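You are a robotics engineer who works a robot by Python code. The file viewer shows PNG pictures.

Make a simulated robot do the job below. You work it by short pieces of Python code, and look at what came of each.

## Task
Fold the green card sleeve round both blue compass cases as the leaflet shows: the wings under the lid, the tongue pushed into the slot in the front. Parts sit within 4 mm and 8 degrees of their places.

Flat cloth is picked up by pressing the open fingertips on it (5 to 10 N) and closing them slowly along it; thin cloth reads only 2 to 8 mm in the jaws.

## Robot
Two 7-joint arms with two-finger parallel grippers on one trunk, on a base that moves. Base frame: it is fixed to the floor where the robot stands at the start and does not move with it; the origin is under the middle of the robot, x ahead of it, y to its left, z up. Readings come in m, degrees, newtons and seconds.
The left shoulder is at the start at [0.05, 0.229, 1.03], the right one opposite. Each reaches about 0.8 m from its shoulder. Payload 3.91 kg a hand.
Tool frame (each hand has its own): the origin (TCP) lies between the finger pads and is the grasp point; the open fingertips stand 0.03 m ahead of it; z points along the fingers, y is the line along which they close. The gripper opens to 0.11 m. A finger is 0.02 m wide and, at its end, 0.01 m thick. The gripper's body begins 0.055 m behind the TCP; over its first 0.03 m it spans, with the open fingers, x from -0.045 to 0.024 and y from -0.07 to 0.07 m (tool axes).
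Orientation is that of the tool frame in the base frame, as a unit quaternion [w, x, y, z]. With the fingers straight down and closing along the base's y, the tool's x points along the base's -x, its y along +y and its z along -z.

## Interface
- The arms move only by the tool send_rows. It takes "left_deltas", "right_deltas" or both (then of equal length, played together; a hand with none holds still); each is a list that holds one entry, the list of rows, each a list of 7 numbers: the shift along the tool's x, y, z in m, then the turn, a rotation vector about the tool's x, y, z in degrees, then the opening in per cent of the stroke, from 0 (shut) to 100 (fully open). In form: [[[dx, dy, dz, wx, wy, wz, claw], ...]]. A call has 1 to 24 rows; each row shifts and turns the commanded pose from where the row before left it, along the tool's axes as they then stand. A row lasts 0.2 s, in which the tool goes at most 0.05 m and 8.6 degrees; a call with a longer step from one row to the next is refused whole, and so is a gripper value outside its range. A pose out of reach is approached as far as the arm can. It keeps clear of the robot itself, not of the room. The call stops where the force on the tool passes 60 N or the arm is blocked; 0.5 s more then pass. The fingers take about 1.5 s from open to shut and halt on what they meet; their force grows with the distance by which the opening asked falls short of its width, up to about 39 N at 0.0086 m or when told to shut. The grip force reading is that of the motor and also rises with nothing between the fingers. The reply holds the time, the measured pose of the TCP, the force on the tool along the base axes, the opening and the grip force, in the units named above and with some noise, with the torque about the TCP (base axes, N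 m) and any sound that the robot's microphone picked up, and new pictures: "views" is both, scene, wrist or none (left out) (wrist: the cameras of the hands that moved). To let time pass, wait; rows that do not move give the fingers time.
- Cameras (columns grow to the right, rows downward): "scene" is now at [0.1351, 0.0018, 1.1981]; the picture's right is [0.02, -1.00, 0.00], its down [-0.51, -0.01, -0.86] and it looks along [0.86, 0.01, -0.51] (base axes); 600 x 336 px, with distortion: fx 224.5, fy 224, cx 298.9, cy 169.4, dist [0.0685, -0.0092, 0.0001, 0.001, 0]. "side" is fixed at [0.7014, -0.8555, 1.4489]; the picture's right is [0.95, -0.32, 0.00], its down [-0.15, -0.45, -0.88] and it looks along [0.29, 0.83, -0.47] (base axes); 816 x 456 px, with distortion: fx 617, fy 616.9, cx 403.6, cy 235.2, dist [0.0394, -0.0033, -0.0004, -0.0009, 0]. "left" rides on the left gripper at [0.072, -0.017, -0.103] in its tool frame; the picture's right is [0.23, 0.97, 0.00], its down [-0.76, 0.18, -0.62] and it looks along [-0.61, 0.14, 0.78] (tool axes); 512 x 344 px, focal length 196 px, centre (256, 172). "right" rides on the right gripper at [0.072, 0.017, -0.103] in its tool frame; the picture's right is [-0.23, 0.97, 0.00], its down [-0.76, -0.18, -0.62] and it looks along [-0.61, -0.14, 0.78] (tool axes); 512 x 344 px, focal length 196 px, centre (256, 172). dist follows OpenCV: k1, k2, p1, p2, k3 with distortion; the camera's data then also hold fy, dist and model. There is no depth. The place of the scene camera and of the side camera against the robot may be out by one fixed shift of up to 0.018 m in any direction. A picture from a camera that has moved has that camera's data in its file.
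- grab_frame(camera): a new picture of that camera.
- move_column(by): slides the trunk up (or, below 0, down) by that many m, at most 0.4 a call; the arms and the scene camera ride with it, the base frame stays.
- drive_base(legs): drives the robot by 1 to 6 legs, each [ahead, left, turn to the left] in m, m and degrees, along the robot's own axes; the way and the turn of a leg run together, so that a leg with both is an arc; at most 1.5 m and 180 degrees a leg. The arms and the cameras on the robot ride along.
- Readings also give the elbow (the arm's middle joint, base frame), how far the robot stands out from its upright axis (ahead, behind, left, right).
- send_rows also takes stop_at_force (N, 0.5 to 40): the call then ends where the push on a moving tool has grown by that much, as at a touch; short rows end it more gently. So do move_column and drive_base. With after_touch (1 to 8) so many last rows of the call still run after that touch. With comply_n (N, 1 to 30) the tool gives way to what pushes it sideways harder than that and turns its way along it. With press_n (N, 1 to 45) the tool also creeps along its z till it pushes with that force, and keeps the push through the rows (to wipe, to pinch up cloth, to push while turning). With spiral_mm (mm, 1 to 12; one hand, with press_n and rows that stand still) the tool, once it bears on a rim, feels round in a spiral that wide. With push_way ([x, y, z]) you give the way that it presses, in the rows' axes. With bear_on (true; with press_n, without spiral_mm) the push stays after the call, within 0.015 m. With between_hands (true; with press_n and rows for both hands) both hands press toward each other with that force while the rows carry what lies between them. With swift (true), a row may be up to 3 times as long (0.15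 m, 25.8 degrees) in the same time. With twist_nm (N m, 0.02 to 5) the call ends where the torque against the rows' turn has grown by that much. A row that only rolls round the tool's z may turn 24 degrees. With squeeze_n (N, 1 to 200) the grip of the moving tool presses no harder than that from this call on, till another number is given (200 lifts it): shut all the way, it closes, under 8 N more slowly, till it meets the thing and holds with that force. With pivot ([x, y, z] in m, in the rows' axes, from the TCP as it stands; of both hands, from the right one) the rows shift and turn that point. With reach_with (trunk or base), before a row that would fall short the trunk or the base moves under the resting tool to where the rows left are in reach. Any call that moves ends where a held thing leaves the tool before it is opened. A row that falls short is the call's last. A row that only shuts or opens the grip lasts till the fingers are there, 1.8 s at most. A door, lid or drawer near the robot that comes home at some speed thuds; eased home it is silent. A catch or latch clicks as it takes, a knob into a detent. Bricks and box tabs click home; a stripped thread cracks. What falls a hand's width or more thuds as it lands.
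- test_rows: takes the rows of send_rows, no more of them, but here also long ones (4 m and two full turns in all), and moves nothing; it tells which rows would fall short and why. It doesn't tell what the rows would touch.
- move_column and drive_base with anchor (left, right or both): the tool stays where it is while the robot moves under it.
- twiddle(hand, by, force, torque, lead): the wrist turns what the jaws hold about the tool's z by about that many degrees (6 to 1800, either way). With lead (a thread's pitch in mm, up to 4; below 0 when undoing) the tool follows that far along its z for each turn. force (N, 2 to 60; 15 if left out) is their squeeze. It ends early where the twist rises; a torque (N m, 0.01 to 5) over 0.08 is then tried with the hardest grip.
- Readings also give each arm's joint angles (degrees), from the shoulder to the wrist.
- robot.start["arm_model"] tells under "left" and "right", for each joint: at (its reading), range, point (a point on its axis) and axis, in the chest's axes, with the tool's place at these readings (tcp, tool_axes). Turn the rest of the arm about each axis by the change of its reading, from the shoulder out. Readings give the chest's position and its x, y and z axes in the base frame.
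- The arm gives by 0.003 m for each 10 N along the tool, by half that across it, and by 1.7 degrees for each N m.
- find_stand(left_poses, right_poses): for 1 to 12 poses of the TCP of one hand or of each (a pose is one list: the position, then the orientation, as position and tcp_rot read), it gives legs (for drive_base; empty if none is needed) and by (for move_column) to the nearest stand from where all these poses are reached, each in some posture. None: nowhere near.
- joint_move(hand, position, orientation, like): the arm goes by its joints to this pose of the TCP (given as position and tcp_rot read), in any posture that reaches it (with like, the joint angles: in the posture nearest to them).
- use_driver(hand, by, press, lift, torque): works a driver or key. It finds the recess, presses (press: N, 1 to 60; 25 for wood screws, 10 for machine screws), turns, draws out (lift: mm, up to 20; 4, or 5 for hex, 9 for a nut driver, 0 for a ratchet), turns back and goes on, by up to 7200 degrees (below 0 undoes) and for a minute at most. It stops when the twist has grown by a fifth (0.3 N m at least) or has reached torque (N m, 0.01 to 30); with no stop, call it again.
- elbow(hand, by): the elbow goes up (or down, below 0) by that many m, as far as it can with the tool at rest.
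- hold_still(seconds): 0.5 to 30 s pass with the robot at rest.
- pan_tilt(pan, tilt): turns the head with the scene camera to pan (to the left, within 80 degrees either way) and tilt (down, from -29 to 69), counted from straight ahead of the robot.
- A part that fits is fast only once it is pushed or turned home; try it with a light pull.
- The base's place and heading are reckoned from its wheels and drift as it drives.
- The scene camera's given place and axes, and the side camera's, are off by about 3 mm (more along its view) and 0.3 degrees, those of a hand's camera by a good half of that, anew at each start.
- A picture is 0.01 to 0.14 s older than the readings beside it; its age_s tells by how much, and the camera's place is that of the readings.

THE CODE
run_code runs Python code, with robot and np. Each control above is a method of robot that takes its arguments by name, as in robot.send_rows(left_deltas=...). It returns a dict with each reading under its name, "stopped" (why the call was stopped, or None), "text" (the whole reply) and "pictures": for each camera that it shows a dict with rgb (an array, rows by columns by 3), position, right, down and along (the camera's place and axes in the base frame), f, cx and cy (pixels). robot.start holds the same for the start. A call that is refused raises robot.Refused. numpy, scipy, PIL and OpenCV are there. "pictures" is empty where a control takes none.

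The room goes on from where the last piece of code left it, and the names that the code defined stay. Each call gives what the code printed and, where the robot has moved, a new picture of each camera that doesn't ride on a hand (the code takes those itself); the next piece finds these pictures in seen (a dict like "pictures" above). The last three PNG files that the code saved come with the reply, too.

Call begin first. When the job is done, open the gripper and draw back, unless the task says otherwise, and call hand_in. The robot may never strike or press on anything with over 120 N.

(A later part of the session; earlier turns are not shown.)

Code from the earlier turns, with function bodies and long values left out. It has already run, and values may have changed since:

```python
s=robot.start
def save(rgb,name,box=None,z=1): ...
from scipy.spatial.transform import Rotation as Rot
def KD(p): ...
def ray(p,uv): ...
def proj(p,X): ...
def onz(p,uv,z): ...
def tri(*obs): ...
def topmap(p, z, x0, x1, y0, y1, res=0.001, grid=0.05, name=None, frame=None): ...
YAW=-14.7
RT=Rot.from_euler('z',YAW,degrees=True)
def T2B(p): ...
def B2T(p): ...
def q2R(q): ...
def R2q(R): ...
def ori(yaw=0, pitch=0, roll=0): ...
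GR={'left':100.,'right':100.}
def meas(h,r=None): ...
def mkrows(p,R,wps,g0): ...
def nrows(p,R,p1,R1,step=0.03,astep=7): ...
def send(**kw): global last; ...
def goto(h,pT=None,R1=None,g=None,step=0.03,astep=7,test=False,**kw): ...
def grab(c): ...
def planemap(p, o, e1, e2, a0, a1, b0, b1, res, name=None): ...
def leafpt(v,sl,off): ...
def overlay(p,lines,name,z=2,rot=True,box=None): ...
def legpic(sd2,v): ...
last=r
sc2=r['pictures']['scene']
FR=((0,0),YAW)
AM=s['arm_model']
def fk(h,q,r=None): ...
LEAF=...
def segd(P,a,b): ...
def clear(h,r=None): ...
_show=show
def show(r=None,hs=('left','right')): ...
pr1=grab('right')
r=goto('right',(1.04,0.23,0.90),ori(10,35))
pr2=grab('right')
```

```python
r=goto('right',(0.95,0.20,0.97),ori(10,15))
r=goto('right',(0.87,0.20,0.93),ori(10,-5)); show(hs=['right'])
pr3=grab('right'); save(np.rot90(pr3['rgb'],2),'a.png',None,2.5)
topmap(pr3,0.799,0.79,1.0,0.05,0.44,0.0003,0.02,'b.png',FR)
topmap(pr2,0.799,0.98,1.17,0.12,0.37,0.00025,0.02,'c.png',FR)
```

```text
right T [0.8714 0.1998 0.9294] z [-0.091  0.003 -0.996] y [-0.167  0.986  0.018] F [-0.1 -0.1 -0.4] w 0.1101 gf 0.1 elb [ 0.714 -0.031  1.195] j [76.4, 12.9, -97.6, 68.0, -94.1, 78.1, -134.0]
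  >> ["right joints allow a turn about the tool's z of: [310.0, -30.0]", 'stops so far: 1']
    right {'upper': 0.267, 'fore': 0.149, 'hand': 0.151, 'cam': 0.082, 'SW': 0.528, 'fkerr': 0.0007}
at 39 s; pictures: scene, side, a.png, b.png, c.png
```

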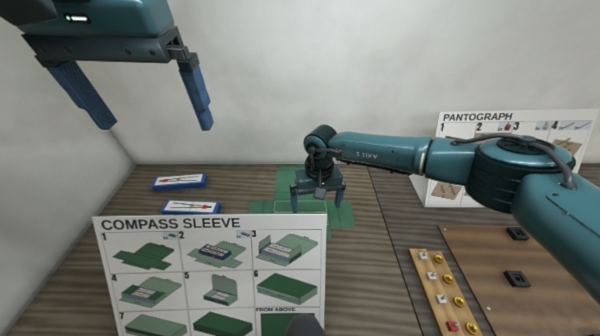

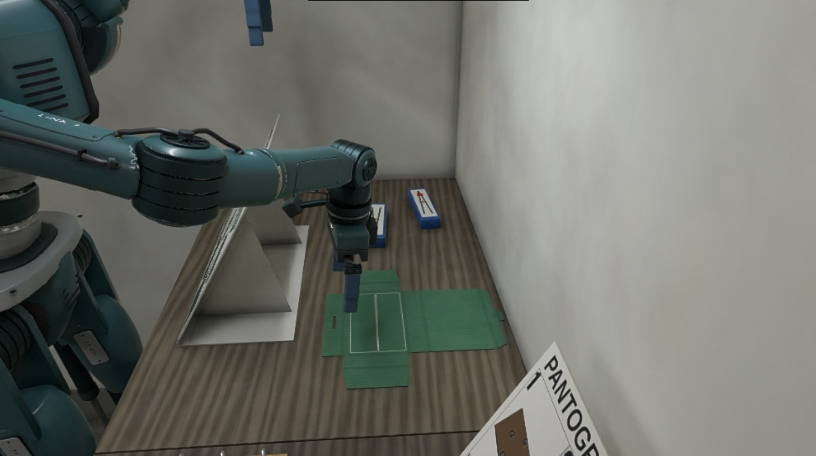

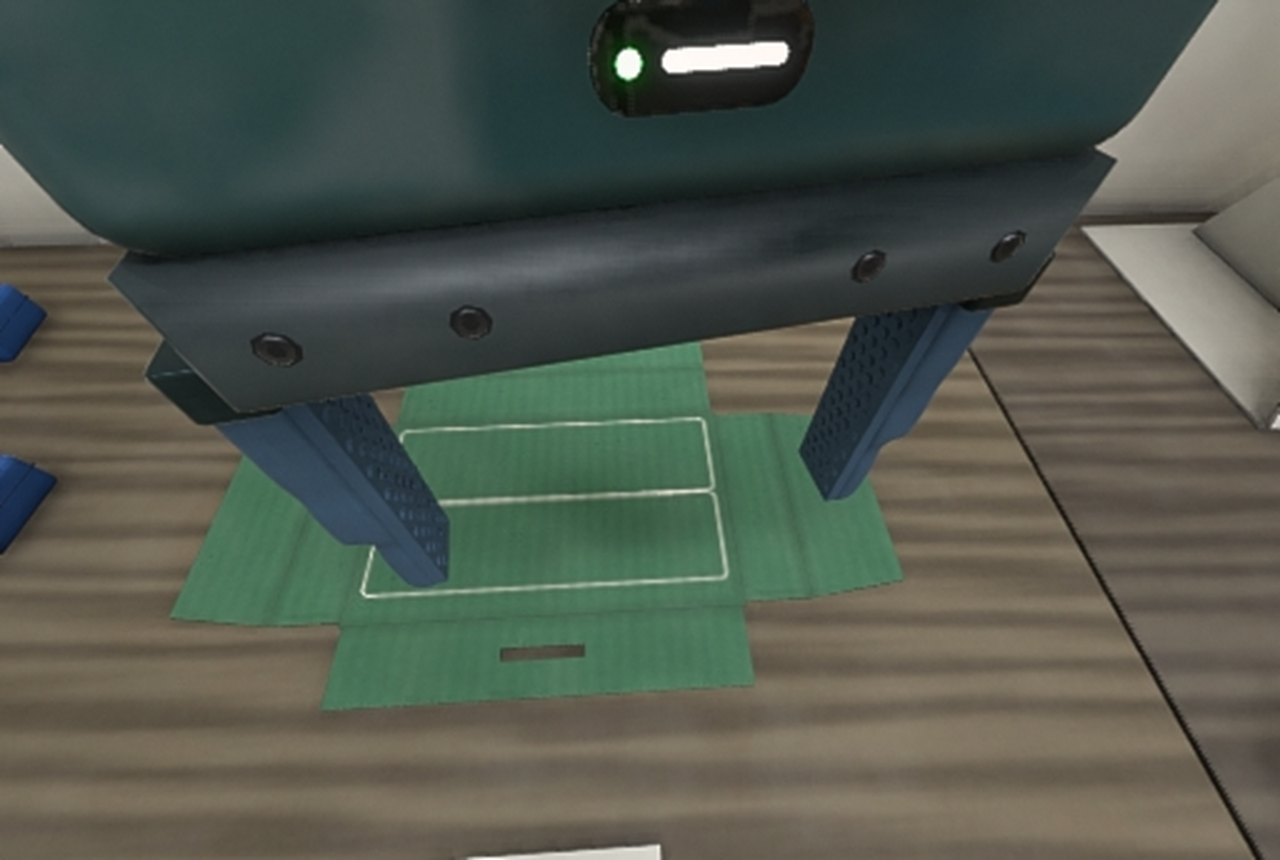

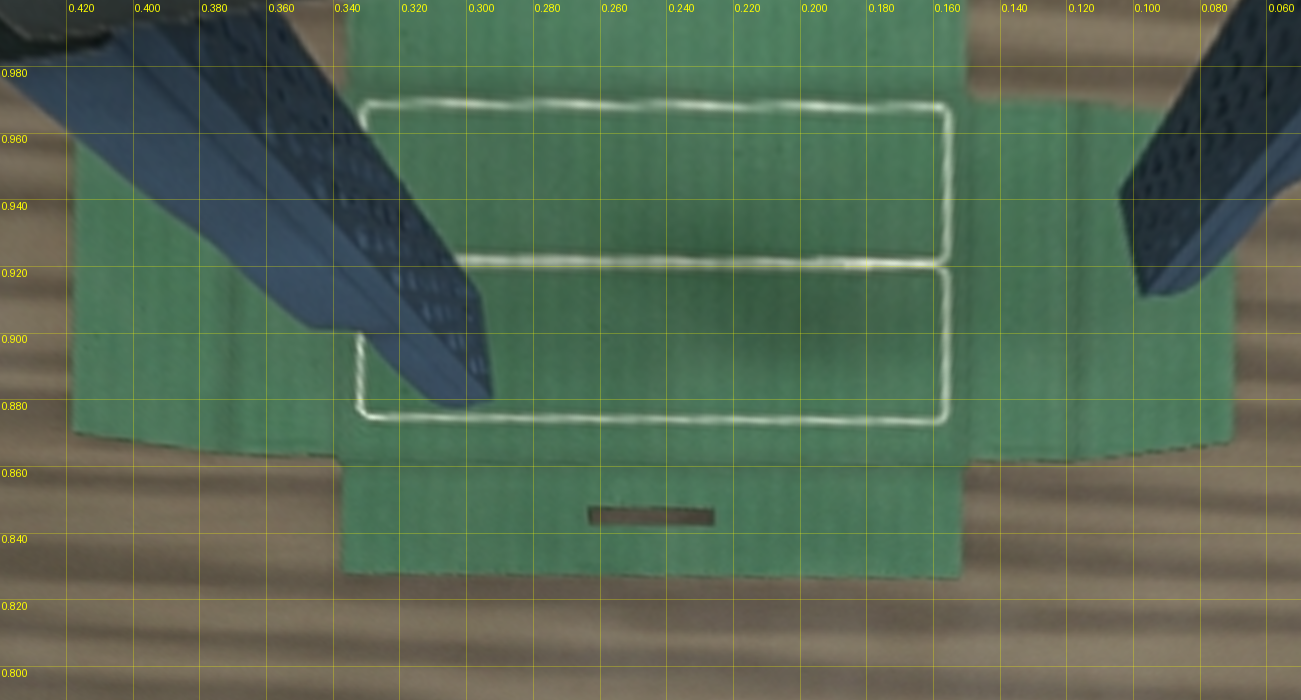

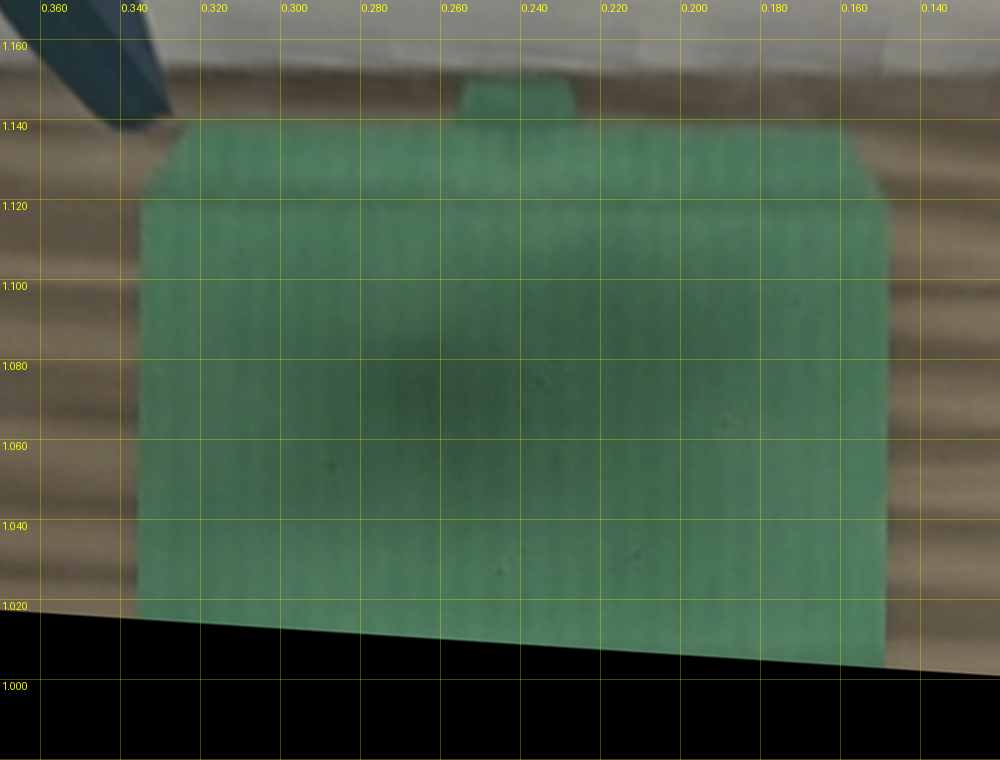

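```python
r=goto('right',(0.87,0.12,1.02),ori(10,0))
r=goto('right',(0.74,0.02,1.20),ori(10,10),g=0); show(hs=['right'])
j=list(last['right_joint angles']); like=j[:4]+[j[4]+180,-j[5],j[6]+180]
p,R=meas('right')
last=robot.joint_move(hand='right',position=[float(x) for x in p],orientation=R2q(R),like=like); show(hs=['right'])
```

```text
right T [0.7386 0.0202 1.1984] z [ 0.176 -0.002 -0.984] y [-0.17   0.985 -0.033] F [-0.1 -0.3  0.5] w 0.0002 gf 28.7 elb [ 0.574 -0.238  1.318] j [107.2, 60.7, -84.2, 125.9, -80.1, 97.7, -124.4]
  >> ["right joints allow a turn about the tool's z of: [300.0, -40.0]", 'stops so far: 1']
    right {'upper': 0.416, 'fore': 0.372, 'hand': 0.224, 'cam': 0.307, 'SW': 0.313, 'fkerr': 0.0005}
right T [0.7398 0.02   1.1987] z [ 0.176 -0.005 -0.984] y [-0.166  0.985 -0.034] F [0.4 0.5 0.5] w 0.0002 gf 28.7 elb [ 0.576 -0.242  1.314] j [102.8, 60.8, -80.6, 126.6, 97.9, -98.7, 56.2]
  >> ['stops so far: 1']
    right {'upper': 0.42, 'fore': 0.372, 'hand': 0.224, 'cam': 0.306, 'SW': 0.31, 'fkerr': 0.001}
at 49 s; pictures: scene, side
```

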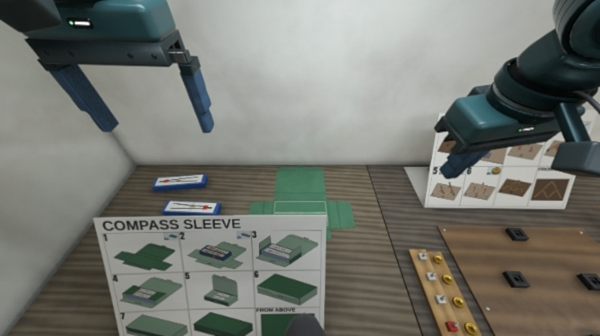

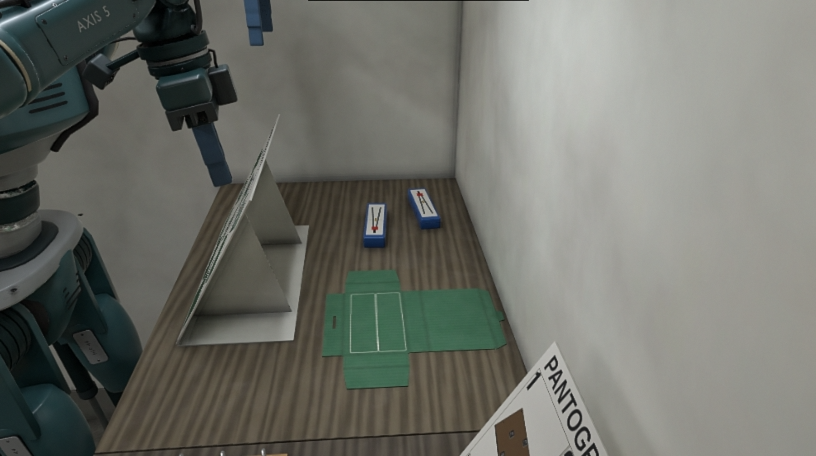

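```python
r=goto('right',(0.88,0.03,1.05),ori(90,0)); 
r=goto('right',(0.90,0.03,0.86),ori(90,0)); show(hs=['right'])
pr4=grab('right'); save(np.rot90(pr4['rgb'],2),'a.png',None,2.5)
r=goto('right',(0.90,0.03,0.84),ori(90,0)); show(hs=['right'])
r=goto('right',(0.90,0.03,0.82),ori(90,0),step=0.001,stop_at_force=3); show(hs=['right'])
last=robot.hold_still(seconds=1); show(hs=['right'])
pr5=grab('right'); save(np.rot90(pr5['rgb'],2),'b.png',None,2.5)
```

```text
right T [0.9017 0.0275 0.8605] z [ 0.001  0.002 -1.   ] y [-1.     0.004 -0.001] F [ 0.8  0.2 -0.9] w 0.0002 gf 28.9 elb [ 0.668 -0.125  1.165] j [66.8, 31.2, -92.7, 65.7, 77.4, -68.7, -52.8]
  >> ["right joints allow a turn about the tool's z of: [230.0, -120.0]", 'stops so far: 1']
    right {'upper': 0.338, 'fore': 0.234, 'hand': 0.24, 'cam': 0.309, 'SW': 0.534, 'fkerr': 0.0016}
right T [0.8991 0.029  0.8403] z [ 0.004 -0.005 -1.   ] y [-1.    -0.004 -0.004] F [-0.  -0.2 -0.6] w 0.0002 gf 28.8 elb [ 0.669 -0.117  1.154] j [64.9, 29.5, -93.0, 62.9, 76.3, -66.8, -53.6]
  >> ["right joints allow a turn about the tool's z of: [230.0, -120.0]", 'stops so far: 1']
    right {'upper': 0.329, 'fore': 0.23, 'hand': 0.237, 'cam': 0.312, 'SW': 0.541, 'fkerr': 0.0014}
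right T [0.8993 0.0304 0.8297] z [ 0.004 -0.005 -1.   ] y [-1.    -0.004 -0.004] F [ 0.2 -0.5  0.3] w 0.0002 gf 29.1 elb [ 0.666 -0.112  1.146] j [63.8, 28.3, -93.0, 61.0, 75.9, -65.8, -54.2]
STOPPED stopped in row 13 (right hand): the force on the tool changed by as much as was asked; the commanded pose now lies on the row's line, as far along as the tool got
  >> ["right joints allow a turn about the tool's z of: [230.0, -110.0]", 'stops so far: 1', "stopped in row 13 (right hand): the force on the tool changed by as much as was asked; the commanded pose now lies on the row's line, as far along as the tool got"]
    right {'upper': 0.323, 'fore': 0.227, 'hand': 0.237, 'cam': 0.315, 'SW': 0.546, 'fkerr': 0.0011}
right T [0.8993 0.0304 0.8297] z [ 0.004 -0.005 -1.   ] y [-1.    -0.004 -0.004] F [-0.2 -0.1 -1. ] w 0.0002 gf 28.1 elb [ 0.666 -0.112  1.146] j [63.8, 28.3, -93.0, 61.0, 75.9, -65.8, -54.1]
  >> ['stops so far: 1']
    right {'upper': 0.323, 'fore': 0.227, 'hand': 0.237, 'cam': 0.315, 'SW': 0.546, 'fkerr': 0.0011}
at 58 s; pictures: scene, side, a.png, b.png
```

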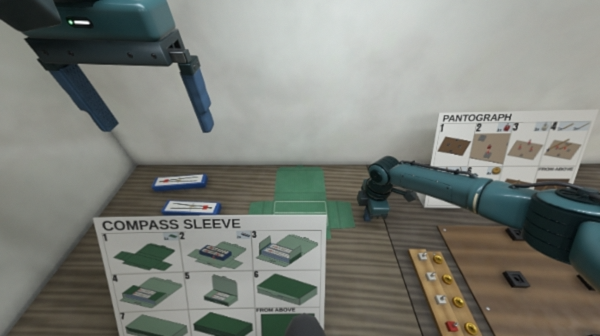

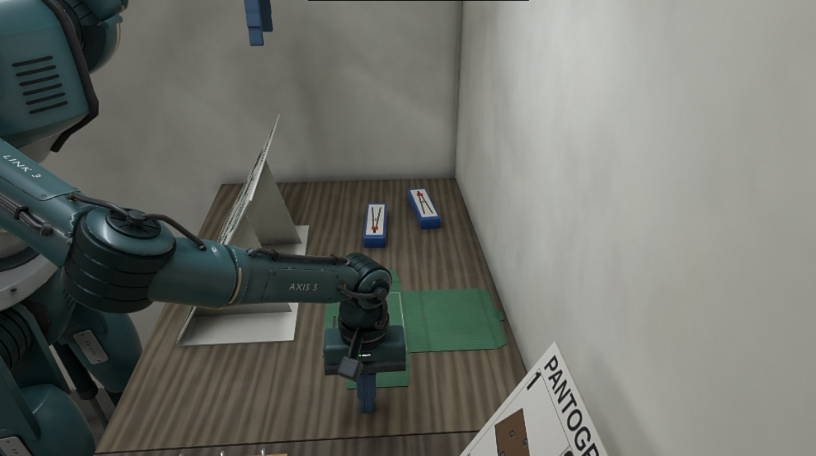

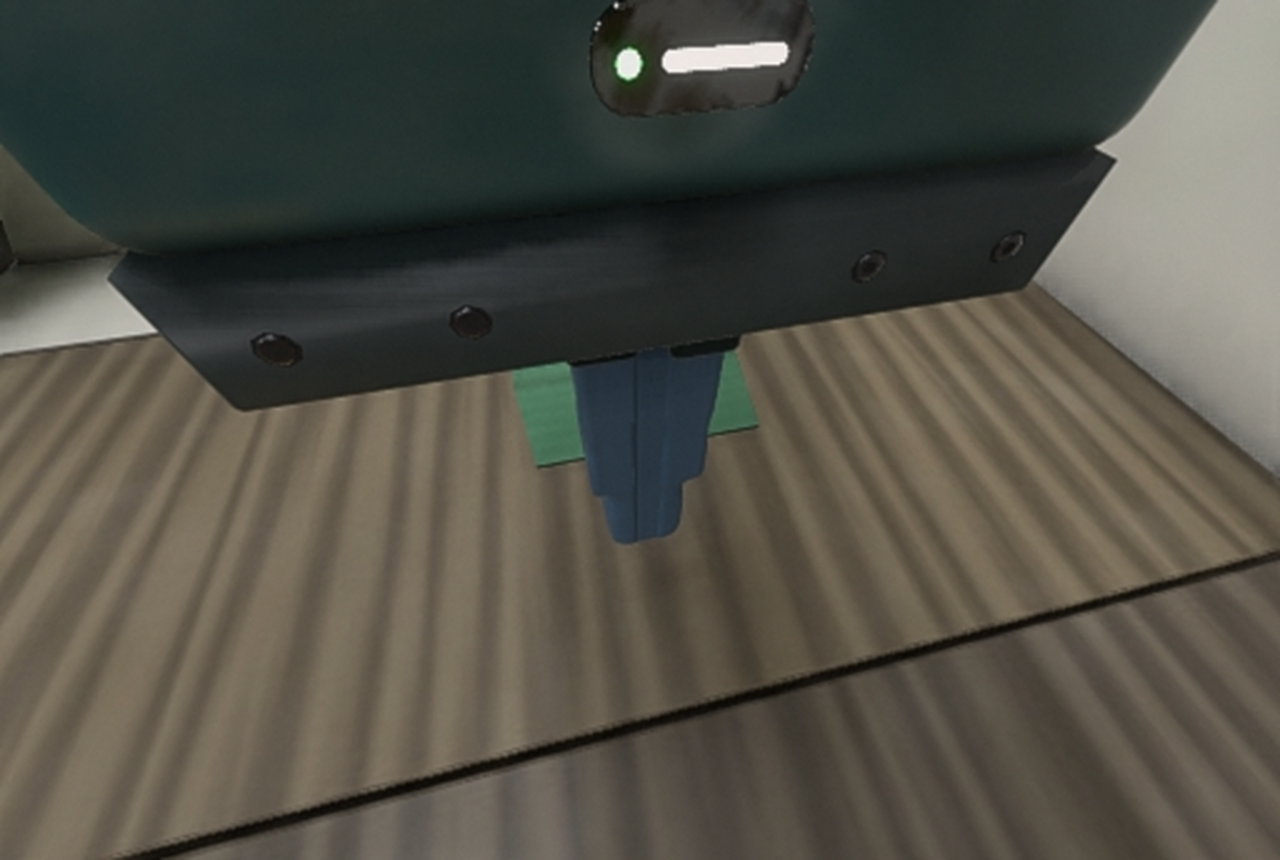

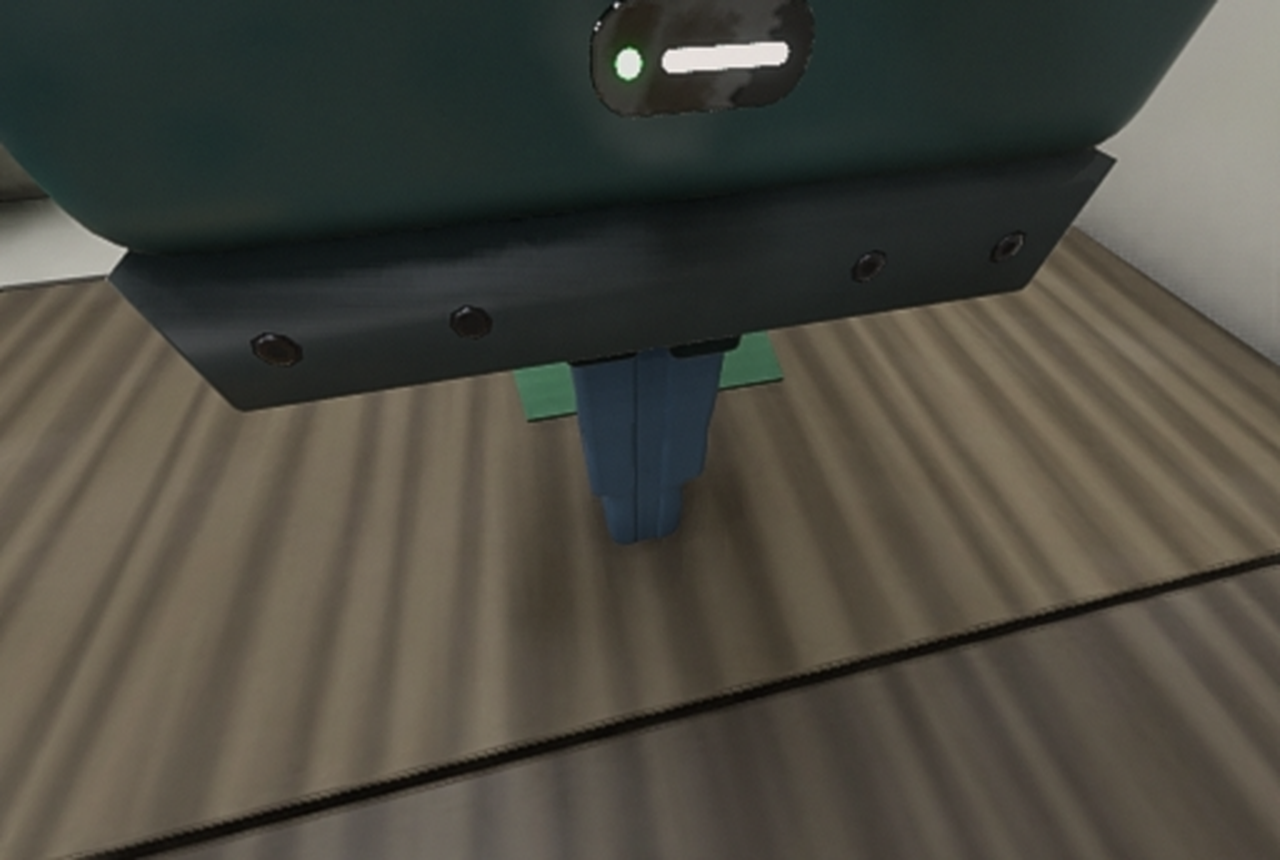

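```python
ZT=0.7995
r=goto('right',(0.88,0.03,1.0),ori(90,0))
from scipy.optimize import least_squares
def fakechest(u,v,z,hd=0):
    Rm=(RT*Rot.from_euler('z',hd,degrees=True)).as_matrix()
    return {'chest position':T2B((u,v,z)),'chest axes':Rm.T}
def ik(h,pT,R,ch,q0,j3=None):
    pB=T2B(pT); rg=np.array(AM[h]['range'])
    def f(q):
        pts,M=fk(h,q,ch)
        e=list((pts[7]-pB)*100)+list(Rot.from_matrix(M.T@R.as_matrix()).as_rotvec()*20)
        e.append(0.01*(q[2]-(q0[2] if j3 is None else j3)))
        return e
    q0=np.clip(q0,rg[:,0]+1,rg[:,1]-1)
    o=least_squares(f,q0,bounds=(rg[:,0],rg[:,1]),max_nfev=60)
    pts,M=fk(h,o.x,ch); S,E,W,Tc=[B2T(pts[i]) for i in (1,3,5,7)]
    return dict(q=o.x.round(0),err=round(float(np.linalg.norm(pts[7]-pB)),4),E=E.round(3),up=round(float(segd(LEAF,S,E)),3),fore=round(float(segd(LEAF,E,W)),3),SW=round(float(np.linalg.norm(S-W)),3))
for v in (0.25,0.33):
  for hd in (0,-15):
    ch=fakechest(0.367 if hd==0 else 0.345,v,1.275,hd)
    for j3 in (-90,-135):
        print(v,hd,j3,ik('left',(0.93,0.60,0.835),ori(-90),ch,[70,20,j3,40,90,-60,-70],j3))
        print('      c2',ik('left',(1.05,0.67,0.835),ori(-90,30),ch,[70,20,j3,40,90,-60,-70],j3))
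```

```text
0.25 0 -90 {'q': array([ 64.,  33., -90.,  42.,  85., -64., -79.]), 'err': 0.0, 'E': array([0.661, 0.63 , 1.156]), 'up': 0.121, 'fore': 0.058, 'SW': 0.583}
      c2 {'q': array([  62.,   21.,  -90.,    8.,  109.,  -32., -114.]), 'err': 0.0175, 'E': array([0.68 , 0.571, 1.137]), 'up': 0.094, 'fore': 0.046, 'SW': 0.611}
0.25 0 -135 {'q': array([  79.,   27., -135.,   42.,  125.,  -51.,  -84.]), 'err': 0.0, 'E': array([0.691, 0.609, 1.207]), 'up': 0.154, 'fore': 0.094, 'SW': 0.583}
      c2 {'q': array([  64.,   20., -123.,    7.,  144.,  -30., -116.]), 'err': 0.0175, 'E': array([0.68 , 0.571, 1.137]), 'up': 0.094, 'fore': 0.046, 'SW': 0.611}
0.25 -15 -90 {'q': array([ 60.,  55., -90.,  56.,  90., -60., -74.]), 'err': 0.0, 'E': array([0.676, 0.651, 1.177]), 'up': 0.133, 'fore': 0.074, 'SW': 0.557}
      c2 {'q': array([  57.,   39.,  -90.,   12.,  121.,  -33., -117.]), 'err': 0.0, 'E': array([0.705, 0.577, 1.139]), 'up': 0.085, 'fore': 0.058, 'SW': 0.611}
0.25 -15 -135 {'q': array([  81.,   50., -135.,   56.,  120.,  -45.,  -79.]), 'err': 0.0, 'E': array([0.71 , 0.625, 1.229]), 'up': 0.172, 'fore': 0.111, 'SW': 0.557}
      c2 {'q': array([  62.,   38., -131.,   13.,  164.,  -31., -122.]), 'err': 0.0001, 'E': array([0.71 , 0.574, 1.145]), 'up': 0.09, 'fore': 0.064, 'SW': 0.611}
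0.33 0 -90 {'q': array([ 64.,  28., -90.,  49.,  80., -66., -67.]), 'err': 0.0, 'E': array([0.671, 0.687, 1.151]), 'up': 0.125, 'fore': 0.064, 'SW': 0.572}
      c2 {'q': array([  63.,   14.,  -90.,    8.,  100.,  -33., -102.]), 'err': 0.0025, 'E': array([0.689, 0.615, 1.135]), 'up': 0.088, 'fore': 0.049, 'SW': 0.611}
0.33 0 -135 {'q': array([  81.,   22., -135.,   49.,  120.,  -49.,  -71.]), 'err': 0.0, 'E': array([0.704, 0.661, 1.214]), 'up': 0.161, 'fore': 0.103, 'SW': 0.572}
      c2 {'q': array([  65.,   13., -134.,    8.,  146.,  -31., -105.]), 'err': 0.0025, 'E': array([0.689, 0.615, 1.135]), 'up': 0.088, 'fore': 0.05, 'SW': 0.611}
0.33 -15 -90 {'q': array([ 61.,  50., -90.,  62.,  83., -61., -61.]), 'err': 0.0, 'E': array([0.69 , 0.709, 1.171]), 'up': 0.143, 'fore': 0.085, 'SW': 0.542}
      c2 {'q': array([ 59.,  45., -90.,  39.,  85., -29., -76.]), 'err': 0.0, 'E': array([0.697, 0.686, 1.154]), 'up': 0.116, 'fore': 0.083, 'SW': 0.588}
0.33 -15 -135 {'q': array([  83.,   44., -135.,   62.,  113.,  -45.,  -64.]), 'err': 0.0, 'E': array([0.727, 0.677, 1.234]), 'up': 0.182, 'fore': 0.12, 'SW': 0.542}
      c2 {'q': array([  74.,   41., -135.,   39.,  128.,  -17.,  -85.]), 'err': 0.0, 'E': array([0.725, 0.663, 1.193]), 'up': 0.139, 'fore': 0.105, 'SW': 0.588}
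at 59 s; pictures: scene, side
```

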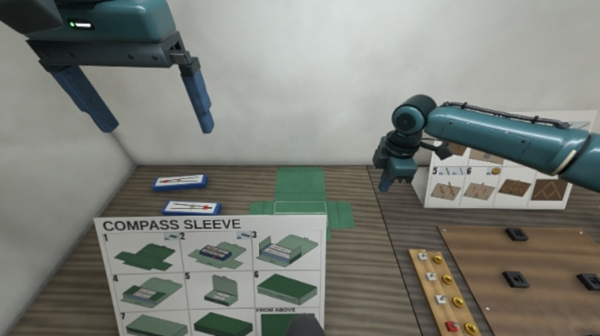

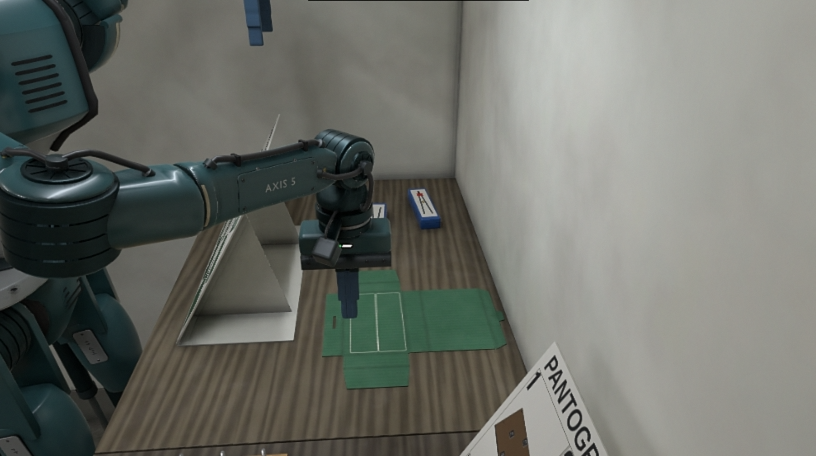

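```python
for (u,v,hd) in ((0.31,0.37,-25),(0.31,0.42,-25),(0.36,0.38,0),(0.30,0.45,-40)):
    ch=fakechest(u,v,1.28,hd); print('---',u,v,hd)
    for j3 in (-95,-130):
        print(j3,ik('left',(0.93,0.60,0.835),ori(-90),ch,[70,20,j3,40,90,-60,-70],j3))
        print('      c2',ik('left',(1.05,0.67,0.835),ori(-90,30),ch,[70,20,j3,40,90,-60,-70],j3))
        print('      hi',ik('left',(0.90,0.50,1.15),ori(-90,0),ch,[70,20,j3,40,90,-60,-70],j3))
```

```text
--- 0.31 0.37 -25
-95 {'q': array([ 61.,  57., -95.,  62.,  89., -57., -59.]), 'err': 0.0, 'E': array([0.705, 0.713, 1.189]), 'up': 0.157, 'fore': 0.099, 'SW': 0.543}
      c2 {'q': array([ 57.,  52., -95.,  40.,  90., -26., -71.]), 'err': 0.0, 'E': array([0.707, 0.694, 1.168]), 'up': 0.129, 'fore': 0.096, 'SW': 0.587}
      hi {'q': array([102.,  62., -95.,  91.,  96., -95., -36.]), 'err': 0.0, 'E': array([0.708, 0.73 , 1.311]), 'up': 0.266, 'fore': 0.265, 'SW': 0.455}
-130 {'q': array([  80.,   52., -130.,   62.,  111.,  -45.,  -62.]), 'err': 0.0, 'E': array([0.73 , 0.687, 1.232]), 'up': 0.183, 'fore': 0.121, 'SW': 0.543}
      c2 {'q': array([  70.,   49., -130.,   40.,  122.,  -17.,  -78.]), 'err': 0.0, 'E': array([0.727, 0.674, 1.195]), 'up': 0.144, 'fore': 0.11, 'SW': 0.587}
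      hi {'q': array([ 126.,   57., -130.,   91.,  109.,  -82.,  -39.]), 'err': 0.0, 'E': array([0.698, 0.72 , 1.377]), 'up': 0.31, 'fore': 0.308, 'SW': 0.455}
--- 0.31 0.42 -25
-95 {'q': array([ 62.,  52., -95.,  63.,  87., -59., -52.]), 'err': 0.0, 'E': array([0.715, 0.739, 1.183]), 'up': 0.167, 'fore': 0.108, 'SW': 0.542}
      c2 {'q': array([ 59.,  50., -95.,  45.,  77., -28., -56.]), 'err': 0.0, 'E': array([0.713, 0.731, 1.167]), 'up': 0.15, 'fore': 0.115, 'SW': 0.579}
      hi {'q': array([101.,  55., -95.,  89.,  96., -94., -31.]), 'err': 0.0, 'E': array([0.728, 0.745, 1.316]), 'up': 0.271, 'fore': 0.272, 'SW': 0.464}
-130 {'q': array([  80.,   47., -130.,   63.,  109.,  -46.,  -55.]), 'err': 0.0, 'E': array([0.74 , 0.711, 1.23 ]), 'up': 0.19, 'fore': 0.128, 'SW': 0.542}
      c2 {'q': array([  73.,   46., -130.,   45.,  101.,  -18.,  -55.]), 'err': 0.0, 'E': array([0.734, 0.709, 1.2  ]), 'up': 0.162, 'fore': 0.126, 'SW': 0.579}
      hi {'q': array([ 124.,   49., -130.,   89.,  113.,  -79.,  -35.]), 'err': 0.0, 'E': array([0.714, 0.731, 1.391]), 'up': 0.317, 'fore': 0.317, 'SW': 0.464}
--- 0.36 0.38 0
-95 {'q': array([ 66.,  21., -95.,  45.,  83., -64., -64.]), 'err': 0.0, 'E': array([0.68 , 0.702, 1.157]), 'up': 0.132, 'fore': 0.073, 'SW': 0.579}
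      c2 {'q': array([ 63.,   9., -95.,   8.,  98., -32., -93.]), 'err': 0.0037, 'E': array([0.685, 0.64 , 1.138]), 'up': 0.093, 'fore': 0.053, 'SW': 0.611}
      hi {'q': array([100.,  25., -95.,  76.,  99., -91., -39.]), 'err': 0.0, 'E': array([0.696, 0.72 , 1.329]), 'up': 0.285, 'fore': 0.276, 'SW': 0.506}
-130 {'q': array([  78.,   16., -130.,   45.,  115.,  -52.,  -66.]), 'err': 0.0, 'E': array([0.702, 0.681, 1.204]), 'up': 0.157, 'fore': 0.099, 'SW': 0.579}
      c2 {'q': array([  65.,    9., -130.,    8.,  134.,  -30.,  -95.]), 'err': 0.0037, 'E': array([0.685, 0.64 , 1.138]), 'up': 0.093, 'fore': 0.053, 'SW': 0.611}
      hi {'q': array([ 120.,   17., -130.,   76.,  128.,  -72.,  -48.]), 'err': 0.0, 'E': array([0.676, 0.683, 1.422]), 'up': 0.348, 'fore': 0.323, 'SW': 0.506}
--- 0.3 0.45 -40
-95 {'q': array([ 56.,  71., -95.,  74.,  89., -52., -46.]), 'err': 0.0, 'E': array([0.746, 0.748, 1.211]), 'up': 0.19, 'fore': 0.13, 'SW': 0.512}
      c2 {'q': array([ 51.,  69., -95.,  58.,  70., -23., -38.]), 'err': 0.0, 'E': array([0.743, 0.747, 1.198]), 'up': 0.18, 'fore': 0.143, 'SW': 0.552}
      hi {'q': array([103.,  75., -95.,  98.,  94., -97., -27.]), 'err': 0.0, 'E': array([0.749, 0.757, 1.301]), 'up': 0.256, 'fore': 0.266, 'SW': 0.429}
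-130 {'q': array([  80.,   67., -130.,   74.,  103.,  -42.,  -48.]), 'err': 0.0, 'E': array([0.765, 0.723, 1.244]), 'up': 0.206, 'fore': 0.143, 'SW': 0.512}
      c2 {'q': array([  72.,   66., -130.,   58.,   79.,  -15.,  -31.]), 'err': 0.0, 'E': array([0.762, 0.723, 1.224]), 'up': 0.189, 'fore': 0.151, 'SW': 0.552}
      hi {'q': array([ 132.,   72., -130.,   98.,  102.,  -88.,  -28.]), 'err': 0.0, 'E': array([0.742, 0.756, 1.345]), 'up': 0.283, 'fore': 0.295, 'SW': 0.429}
at 59 s; pictures: none, as the robot has not moved
```

```python
for (u,v,hd) in ((0.36,-0.03,0),(0.36,-0.10,0),(0.34,-0.02,-12),(0.36,0.05,0)):
    ch=fakechest(u,v,1.28,hd); print('---',u,v,hd)
    for j3 in (-95,-130):
        print(j3,'place',ik('left',(0.903,0.09,0.84),ori(-90),ch,[70,20,j3,40,90,-60,-70],j3))
        print('     wing',ik('left',(0.875,0.25,0.83),ori(-90,0),ch,[70,20,j3,40,90,-60,-70],j3))
    print('  R wing',ik('right',(0.875,-0.07,0.83),ori(90,0),ch,[70,20,-90,40,90,-60,-70],-90))
    print('  R hold',ik('right',(0.88,0.04,0.86),ori(90,0),ch,[70,20,-90,40,90,-60,-70],-90))
r=goto('right',(0.72,-0.02,1.22),ori(10,0)); show(hs=['right'])
r=goto('right',(0.68,0.08,1.28),ori(10,0)); show(hs=['right'])
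sc3=grab('scene'); topmap(sc3,ZT,0.5,1.2,-0.6,0.4,0.001,0.05,'a.png',FR)
```

```text
--- 0.36 -0.03 0
-95 place {'q': array([ 65.,  15., -95.,  53.,  77., -67., -48.]), 'err': 0.0, 'E': array([0.686, 0.259, 1.151]), 'up': 0.104, 'fore': 0.06, 'SW': 0.563}
     wing {'q': array([ 63.,  37., -95.,  65.,  78., -62., -58.]), 'err': 0.0, 'E': array([0.64 , 0.372, 1.163]), 'up': 0.139, 'fore': 0.043, 'SW': 0.535}
-130 place {'q': array([  80.,    9., -130.,   53.,  109.,  -51.,  -49.]), 'err': 0.0, 'E': array([0.712, 0.232, 1.213]), 'up': 0.157, 'fore': 0.102, 'SW': 0.563}
     wing {'q': array([  81.,   31., -130.,   65.,  103.,  -46.,  -59.]), 'err': 0.0, 'E': array([0.677, 0.348, 1.224]), 'up': 0.175, 'fore': 0.077, 'SW': 0.535}
  R wing {'q': array([ 61.,   6., -90.,  52.,  68., -70., -40.]), 'err': 0.0, 'E': array([ 0.681, -0.272,  1.128]), 'up': 0.475, 'fore': 0.304, 'SW': 0.565}
  R hold {'q': array([ 64., -17., -90.,  27.,  71., -71., -44.]), 'err': 0.0, 'E': array([ 0.672, -0.152,  1.152]), 'up': 0.364, 'fore': 0.215, 'SW': 0.603}
--- 0.36 -0.1 0
-95 place {'q': array([ 65.,  24., -95.,  57.,  78., -66., -53.]), 'err': 0.0, 'E': array([0.674, 0.237, 1.158]), 'up': 0.115, 'fore': 0.06, 'SW': 0.554}
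     wing {'q': array([ 63.,  43., -95.,  61.,  83., -60., -69.]), 'err': 0.0, 'E': array([0.625, 0.324, 1.17 ]), 'up': 0.154, 'fore': 0.042, 'SW': 0.546}
-130 place {'q': array([  81.,   18., -130.,   57.,  108.,  -50.,  -54.]), 'err': 0.0, 'E': array([0.704, 0.211, 1.22 ]), 'up': 0.164, 'fore': 0.106, 'SW': 0.554}
     wing {'q': array([  80.,   37., -130.,   61.,  108.,  -46.,  -71.]), 'err': 0.0, 'E': array([0.66 , 0.305, 1.223]), 'up': 0.18, 'fore': 0.071, 'SW': 0.546}
  R wing {'q': array([ 61.,  -8., -90.,  36.,  69., -70., -42.]), 'err': 0.0, 'E': array([ 0.675, -0.265,  1.132]), 'up': 0.469, 'fore': 0.304, 'SW': 0.592}
  R hold {'q': array([ 63., -23., -90.,  24.,  70., -67., -40.]), 'err': 0.0201, 'E': array([ 0.658, -0.189,  1.155]), 'up': 0.403, 'fore': 0.219, 'SW': 0.605}
--- 0.34 -0.02 -12
-95 place {'q': array([ 65.,  31., -95.,  64.,  78., -65., -41.]), 'err': 0.0, 'E': array([0.71 , 0.28 , 1.161]), 'up': 0.106, 'fore': 0.074, 'SW': 0.539}
     wing {'q': array([ 61.,  53., -95.,  73.,  80., -58., -53.]), 'err': 0.0, 'E': array([0.659, 0.385, 1.18 ]), 'up': 0.141, 'fore': 0.055, 'SW': 0.513}
-130 place {'q': array([  82.,   24., -130.,   64.,  105.,  -48.,  -42.]), 'err': 0.0, 'E': array([0.738, 0.246, 1.227]), 'up': 0.169, 'fore': 0.116, 'SW': 0.539}
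     wing {'q': array([  81.,   47., -130.,   73.,   99.,  -44.,  -53.]), 'err': 0.0, 'E': array([0.695, 0.36 , 1.234]), 'up': 0.18, 'fore': 0.086, 'SW': 0.513}
  R wing {'q': array([ 62., -23., -90.,  10.,  74., -65., -66.]), 'err': 0.006, 'E': array([ 0.609, -0.169,  1.148]), 'up': 0.394, 'fore': 0.299, 'SW': 0.611}
  R hold {'q': array([ 63., -23., -90.,  27.,  68., -65., -48.]), 'err': 0.0312, 'E': array([ 0.612, -0.169,  1.153]), 'up': 0.395, 'fore': 0.216, 'SW': 0.602}
--- 0.36 0.05 0
-95 place {'q': array([ 65.,   2., -95.,  42.,  77., -68., -46.]), 'err': 0.0, 'E': array([0.691, 0.268, 1.147]), 'up': 0.098, 'fore': 0.058, 'SW': 0.584}
     wing {'q': array([ 63.,  29., -95.,  66.,  75., -65., -49.]), 'err': 0.0, 'E': array([0.66 , 0.413, 1.153]), 'up': 0.119, 'fore': 0.044, 'SW': 0.534}
-130 place {'q': array([  77.,   -3., -130.,   42.,  112.,  -55.,  -47.]), 'err': 0.0, 'E': array([0.708, 0.245, 1.198]), 'up': 0.142, 'fore': 0.092, 'SW': 0.584}
     wing {'q': array([  81.,   23., -130.,   66.,  101.,  -47.,  -48.]), 'err': 0.0, 'E': array([0.696, 0.384, 1.221]), 'up': 0.167, 'fore': 0.083, 'SW': 0.534}
  R wing {'q': array([ 61.,  19., -90.,  62.,  69., -69., -43.]), 'err': 0.0, 'E': array([ 0.672, -0.26 ,  1.134]), 'up': 0.464, 'fore': 0.304, 'SW': 0.544}
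  R hold {'q': array([ 64.,   3., -90.,  51.,  70., -73., -38.]), 'err': 0.0, 'E': array([ 0.689, -0.173,  1.143]), 'up': 0.38, 'fore': 0.215, 'SW': 0.567}
right T [ 0.7206 -0.0201  1.2185] z [-0.    0.01 -1.  ] y [-0.168  0.986  0.01 ] F [ 0.2  0.7 -0.1] w 0.0002 gf 28.1 elb [ 0.557 -0.256  1.302] j [96.2, 65.1, -70.6, 121.5, 106.3, -109.1, 49.7]
  >> ["right joints allow a turn about the tool's z of: [120.0, -220.0]", 'stops so far: 1']
    right {'upper': 0.425, 'fore': 0.414, 'hand': 0.27, 'cam': 0.358, 'SW': 0.333, 'fkerr': 0.0021}
right T [0.6786 0.0806 1.2811] z [ 0.    -0.002 -1.   ] y [-0.178  0.984 -0.002] F [-0.1  0.4  0. ] w 0.0002 gf 28.6 elb [ 0.612 -0.196  1.374] j [116.5, 47.4, -77.7, 121.0, 122.9, -106.6, 70.0]
  >> ["right joints allow a turn about the tool's z of: [110.0, -240.0]", 'stops so far: 1']
    right {'upper': 0.42, 'fore': 0.432, 'hand': 0.257, 'cam': 0.371, 'SW': 0.335, 'fkerr': 0.0009}
at 64 s; pictures: scene, side, a.png
```

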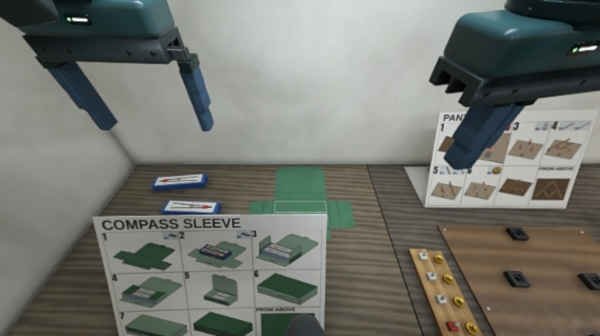

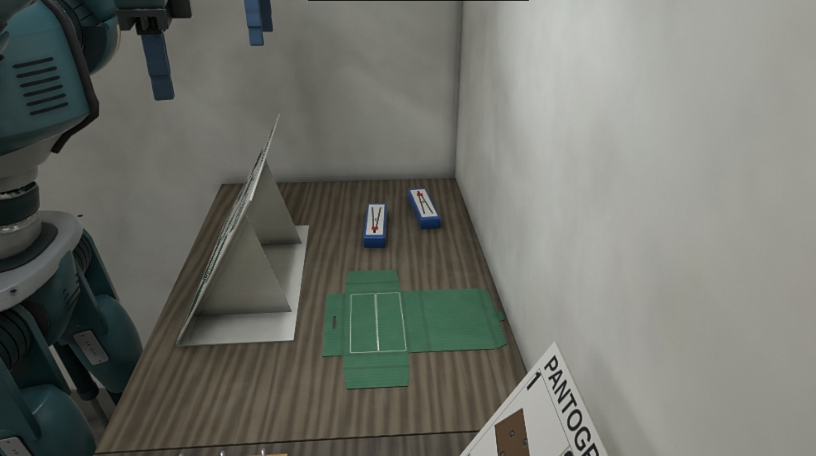

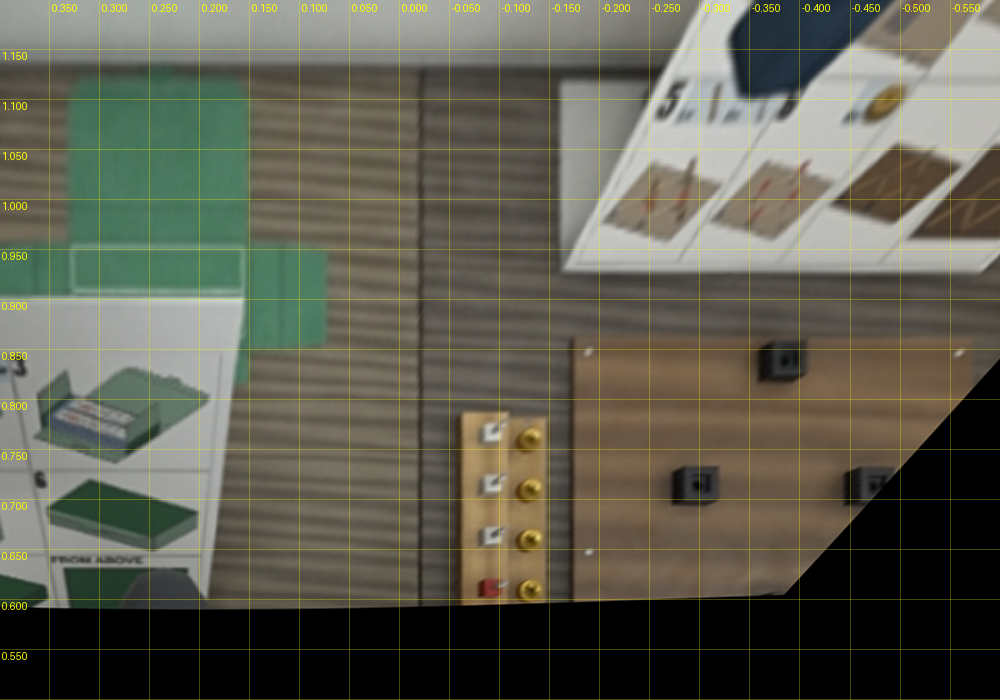

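```python
def tcp(tip,R): # TCP (T frame) for a fingertip centre at tip
    return np.array(tip,float)-0.03*(RT.inv()*R).apply([0,0,1])
def tipof(h,r=None):
    p,R=meas(h,r); return B2T(p+R.apply([0,0,0.03]))
def rel(h,d,n=None,g=None,step=0.005,rot=None,**kw):
    p,R=meas(h); d=np.array(d,float)
    R1=R if rot is None else (RT*Rot.from_rotvec(np.radians(rot))*RT.inv()*R)
    if g is None: g=GR[h]
    GR[h]=g
    n=n or nrows(p,R,p+T2B(d),R1,step,4)
    rows=mkrows(p,R,[(p+T2B(d),R1,g,n)],g)
    for i in range(0,len(rows),24):
        r=send(**{h+'_deltas':[rows[i:i+24]]},**kw)
        if r['stopped']: break
    return r
def _show(r=None,hs=('left','right')):
    r=r or last
    for h in hs:
        p,R=meas(h,r); M=(RT.inv()*R).as_matrix()
        print(h,'TCP',B2T(p),'tip',tipof(h,r),'z',M[:,2].round(3),'y',M[:,1].round(3),'F',B2T(r[h+'_wrist_force']).round(1),'w',r[h+'_grip_width'],'gf',r[h+'_gripper_force'],'elb',B2T(r[h+'_elbow']).round(2),'j',[int(x) for x in r[h+'_joint angles']])
    ex=[l for l in r['text'].split('\n') if not l.startswith(('clock','left_','right_','trunk','robot x','stands','chest','head','left joints allow','right joints allow','stops so far: 1'))]
    if ex: print('  >>',ex)
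def show(r=None,hs=('left','right')):
    if isinstance(r,str): hs=[r]; r=None
    _show(r,hs)
    for h in hs:
        c=clear(h,r)
        print('    clr',h,' '.join('%s %.3f'%(k,v) for k,v in c.items() if k!='fkerr'))
Rs=ori(90,0,15)
r=goto('right',(0.85,0.08,1.15),ori(50,0,5),g=80)
r=goto('right',tcp((0.925,0.19,0.90),Rs),Rs); show('right')
r=goto('right',tcp((0.925,0.19,0.815),Rs),Rs); show('right')
r=rel('right',(0,0,-0.02),step=0.001,stop_at_force=2.5); show('right')
```

```text
right TCP [0.9231 0.1826 0.9289] tip [0.9233 0.1904 0.8999] z [ 0.008  0.26  -0.966] y [-1.     0.003 -0.007] F [ 0.1 -0.2  0.7] w 0.0882 gf 0.2 elb [ 0.7  -0.06  1.18] j [72, 18, -89, 62, 88, -67, -48]
    clr right upper 0.284 fore 0.188 hand 0.196 cam 0.225 SW 0.542
right TCP [0.926  0.1826 0.8433] tip [0.926  0.1905 0.8143] z [ 0.002  0.262 -0.965] y [-1.    -0.    -0.002] F [-0.4  0.2 -0.5] w 0.0882 gf 0.1 elb [ 0.69 -0.02  1.13] j [63, 11, -88, 46, 87, -60, -58]
    clr right upper 0.233 fore 0.159 hand 0.206 cam 0.260 SW 0.577
right TCP [0.9253 0.1831 0.8334] tip [0.9254 0.191  0.8044] z [ 0.002  0.262 -0.965] y [-1.     0.001 -0.001] F [-0.2  0.   0.2] w 0.0882 gf 0.2 elb [ 0.69 -0.02  1.13] j [62, 10, -88, 44, 86, -60, -59]
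  >> ["stopped in row 14 (right hand): the force on the tool changed by as much as was asked; the commanded pose now lies on the row's line, as far along as the tool got"]
    clr right upper 0.226 fore 0.156 hand 0.203 cam 0.264 SW 0.580
at 73 s; pictures: scene, side
```

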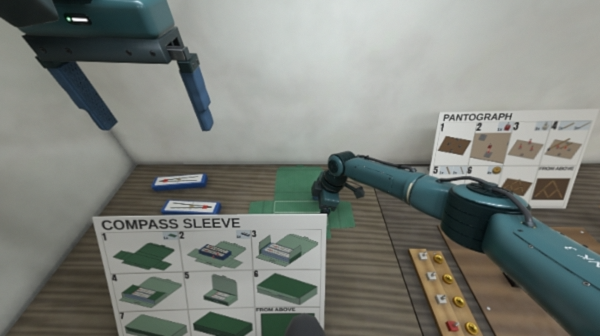

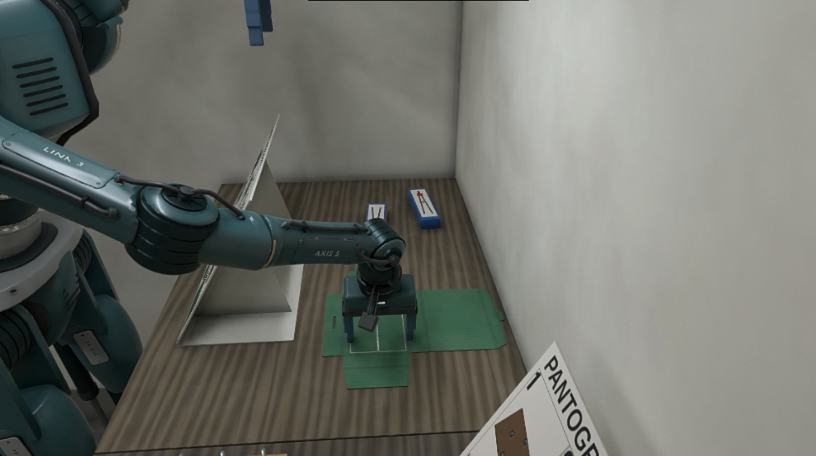

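```python
def way(h,dT):
    p,R=meas(h); return [float(x) for x in R.inv().apply(T2B(dT))]
r=rel('right',(-0.03,-0.06,0),n=14,press_n=4,push_way=way('right',(0,0,-1))); show('right')
pr=grab('right'); save(np.rot90(pr['rgb'],2),'a.png',None,2)
```

```text
right TCP [0.8964 0.1238 0.8348] tip [0.8964 0.1316 0.8058] z [-0.     0.26  -0.966] y [-1.    -0.006 -0.001] F [-0.4  0.4  1.8] w 0.0882 gf 0.0 elb [ 0.67 -0.09  1.13] j [61, 23, -88, 60, 84, -59, -56]
    clr right upper 0.298 fore 0.196 hand 0.210 cam 0.273 SW 0.547
at 76 s; pictures: scene, side, a.png
```

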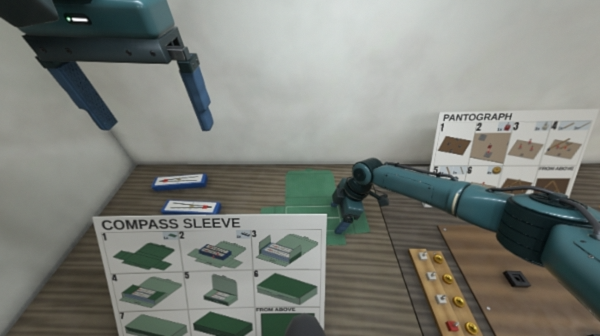

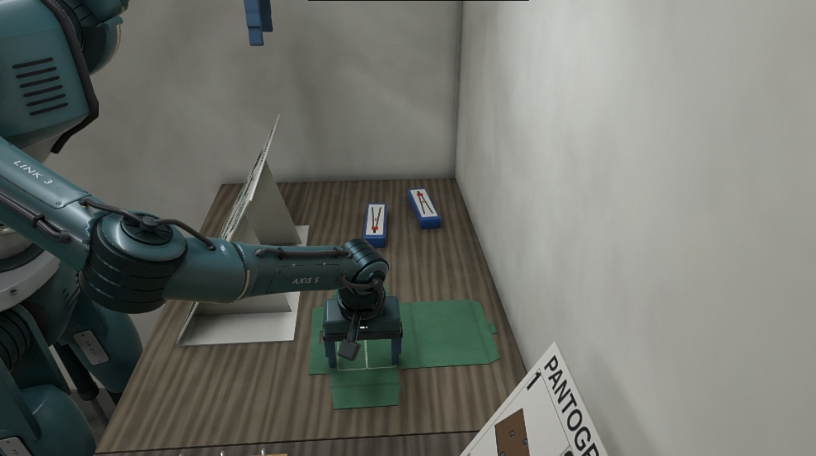

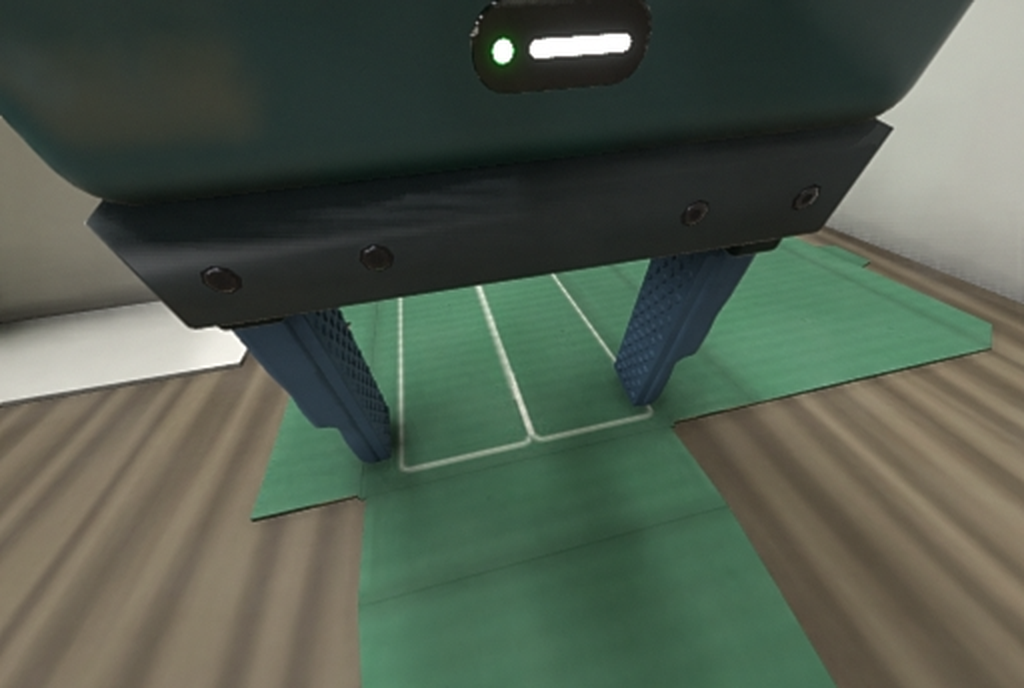

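```python
r=rel('right',(0,0,0),n=4,press_n=7,push_way=way('right',(0,0,-1))); show('right')
r=rel('right',(-0.005,-0.07,0),n=22,press_n=7,push_way=way('right',(0,0,-1))); show('right')
pr=grab('right'); save(np.rot90(pr['rgb'],2),'a.png',None,2)
topmap(pr,0.801,0.75,1.15,-0.12,0.3,0.0004,0.02,'b.png',FR)
```

```text
right TCP [0.8964 0.1238 0.8346] tip [0.8964 0.1316 0.8056] z [-0.     0.26  -0.966] y [-1.    -0.006 -0.001] F [-0.3  1.8  8.4] w 0.0882 gf 0.1 elb [ 0.67 -0.09  1.13] j [61, 23, -88, 60, 84, -59, -56]
    clr right upper 0.297 fore 0.195 hand 0.210 cam 0.273 SW 0.548
right TCP [0.893  0.0543 0.8332] tip [0.893  0.0622 0.8043] z [ 0.     0.264 -0.964] y [-1.    -0.006 -0.002] F [-0.1  2.   6.9] w 0.0882 gf 0.0 elb [ 0.65 -0.13  1.13] j [59, 32, -85, 62, 86, -60, -64]
    clr right upper 0.337 fore 0.245 hand 0.253 cam 0.319 SW 0.542
at 82 s; pictures: scene, side, a.png, b.png
```

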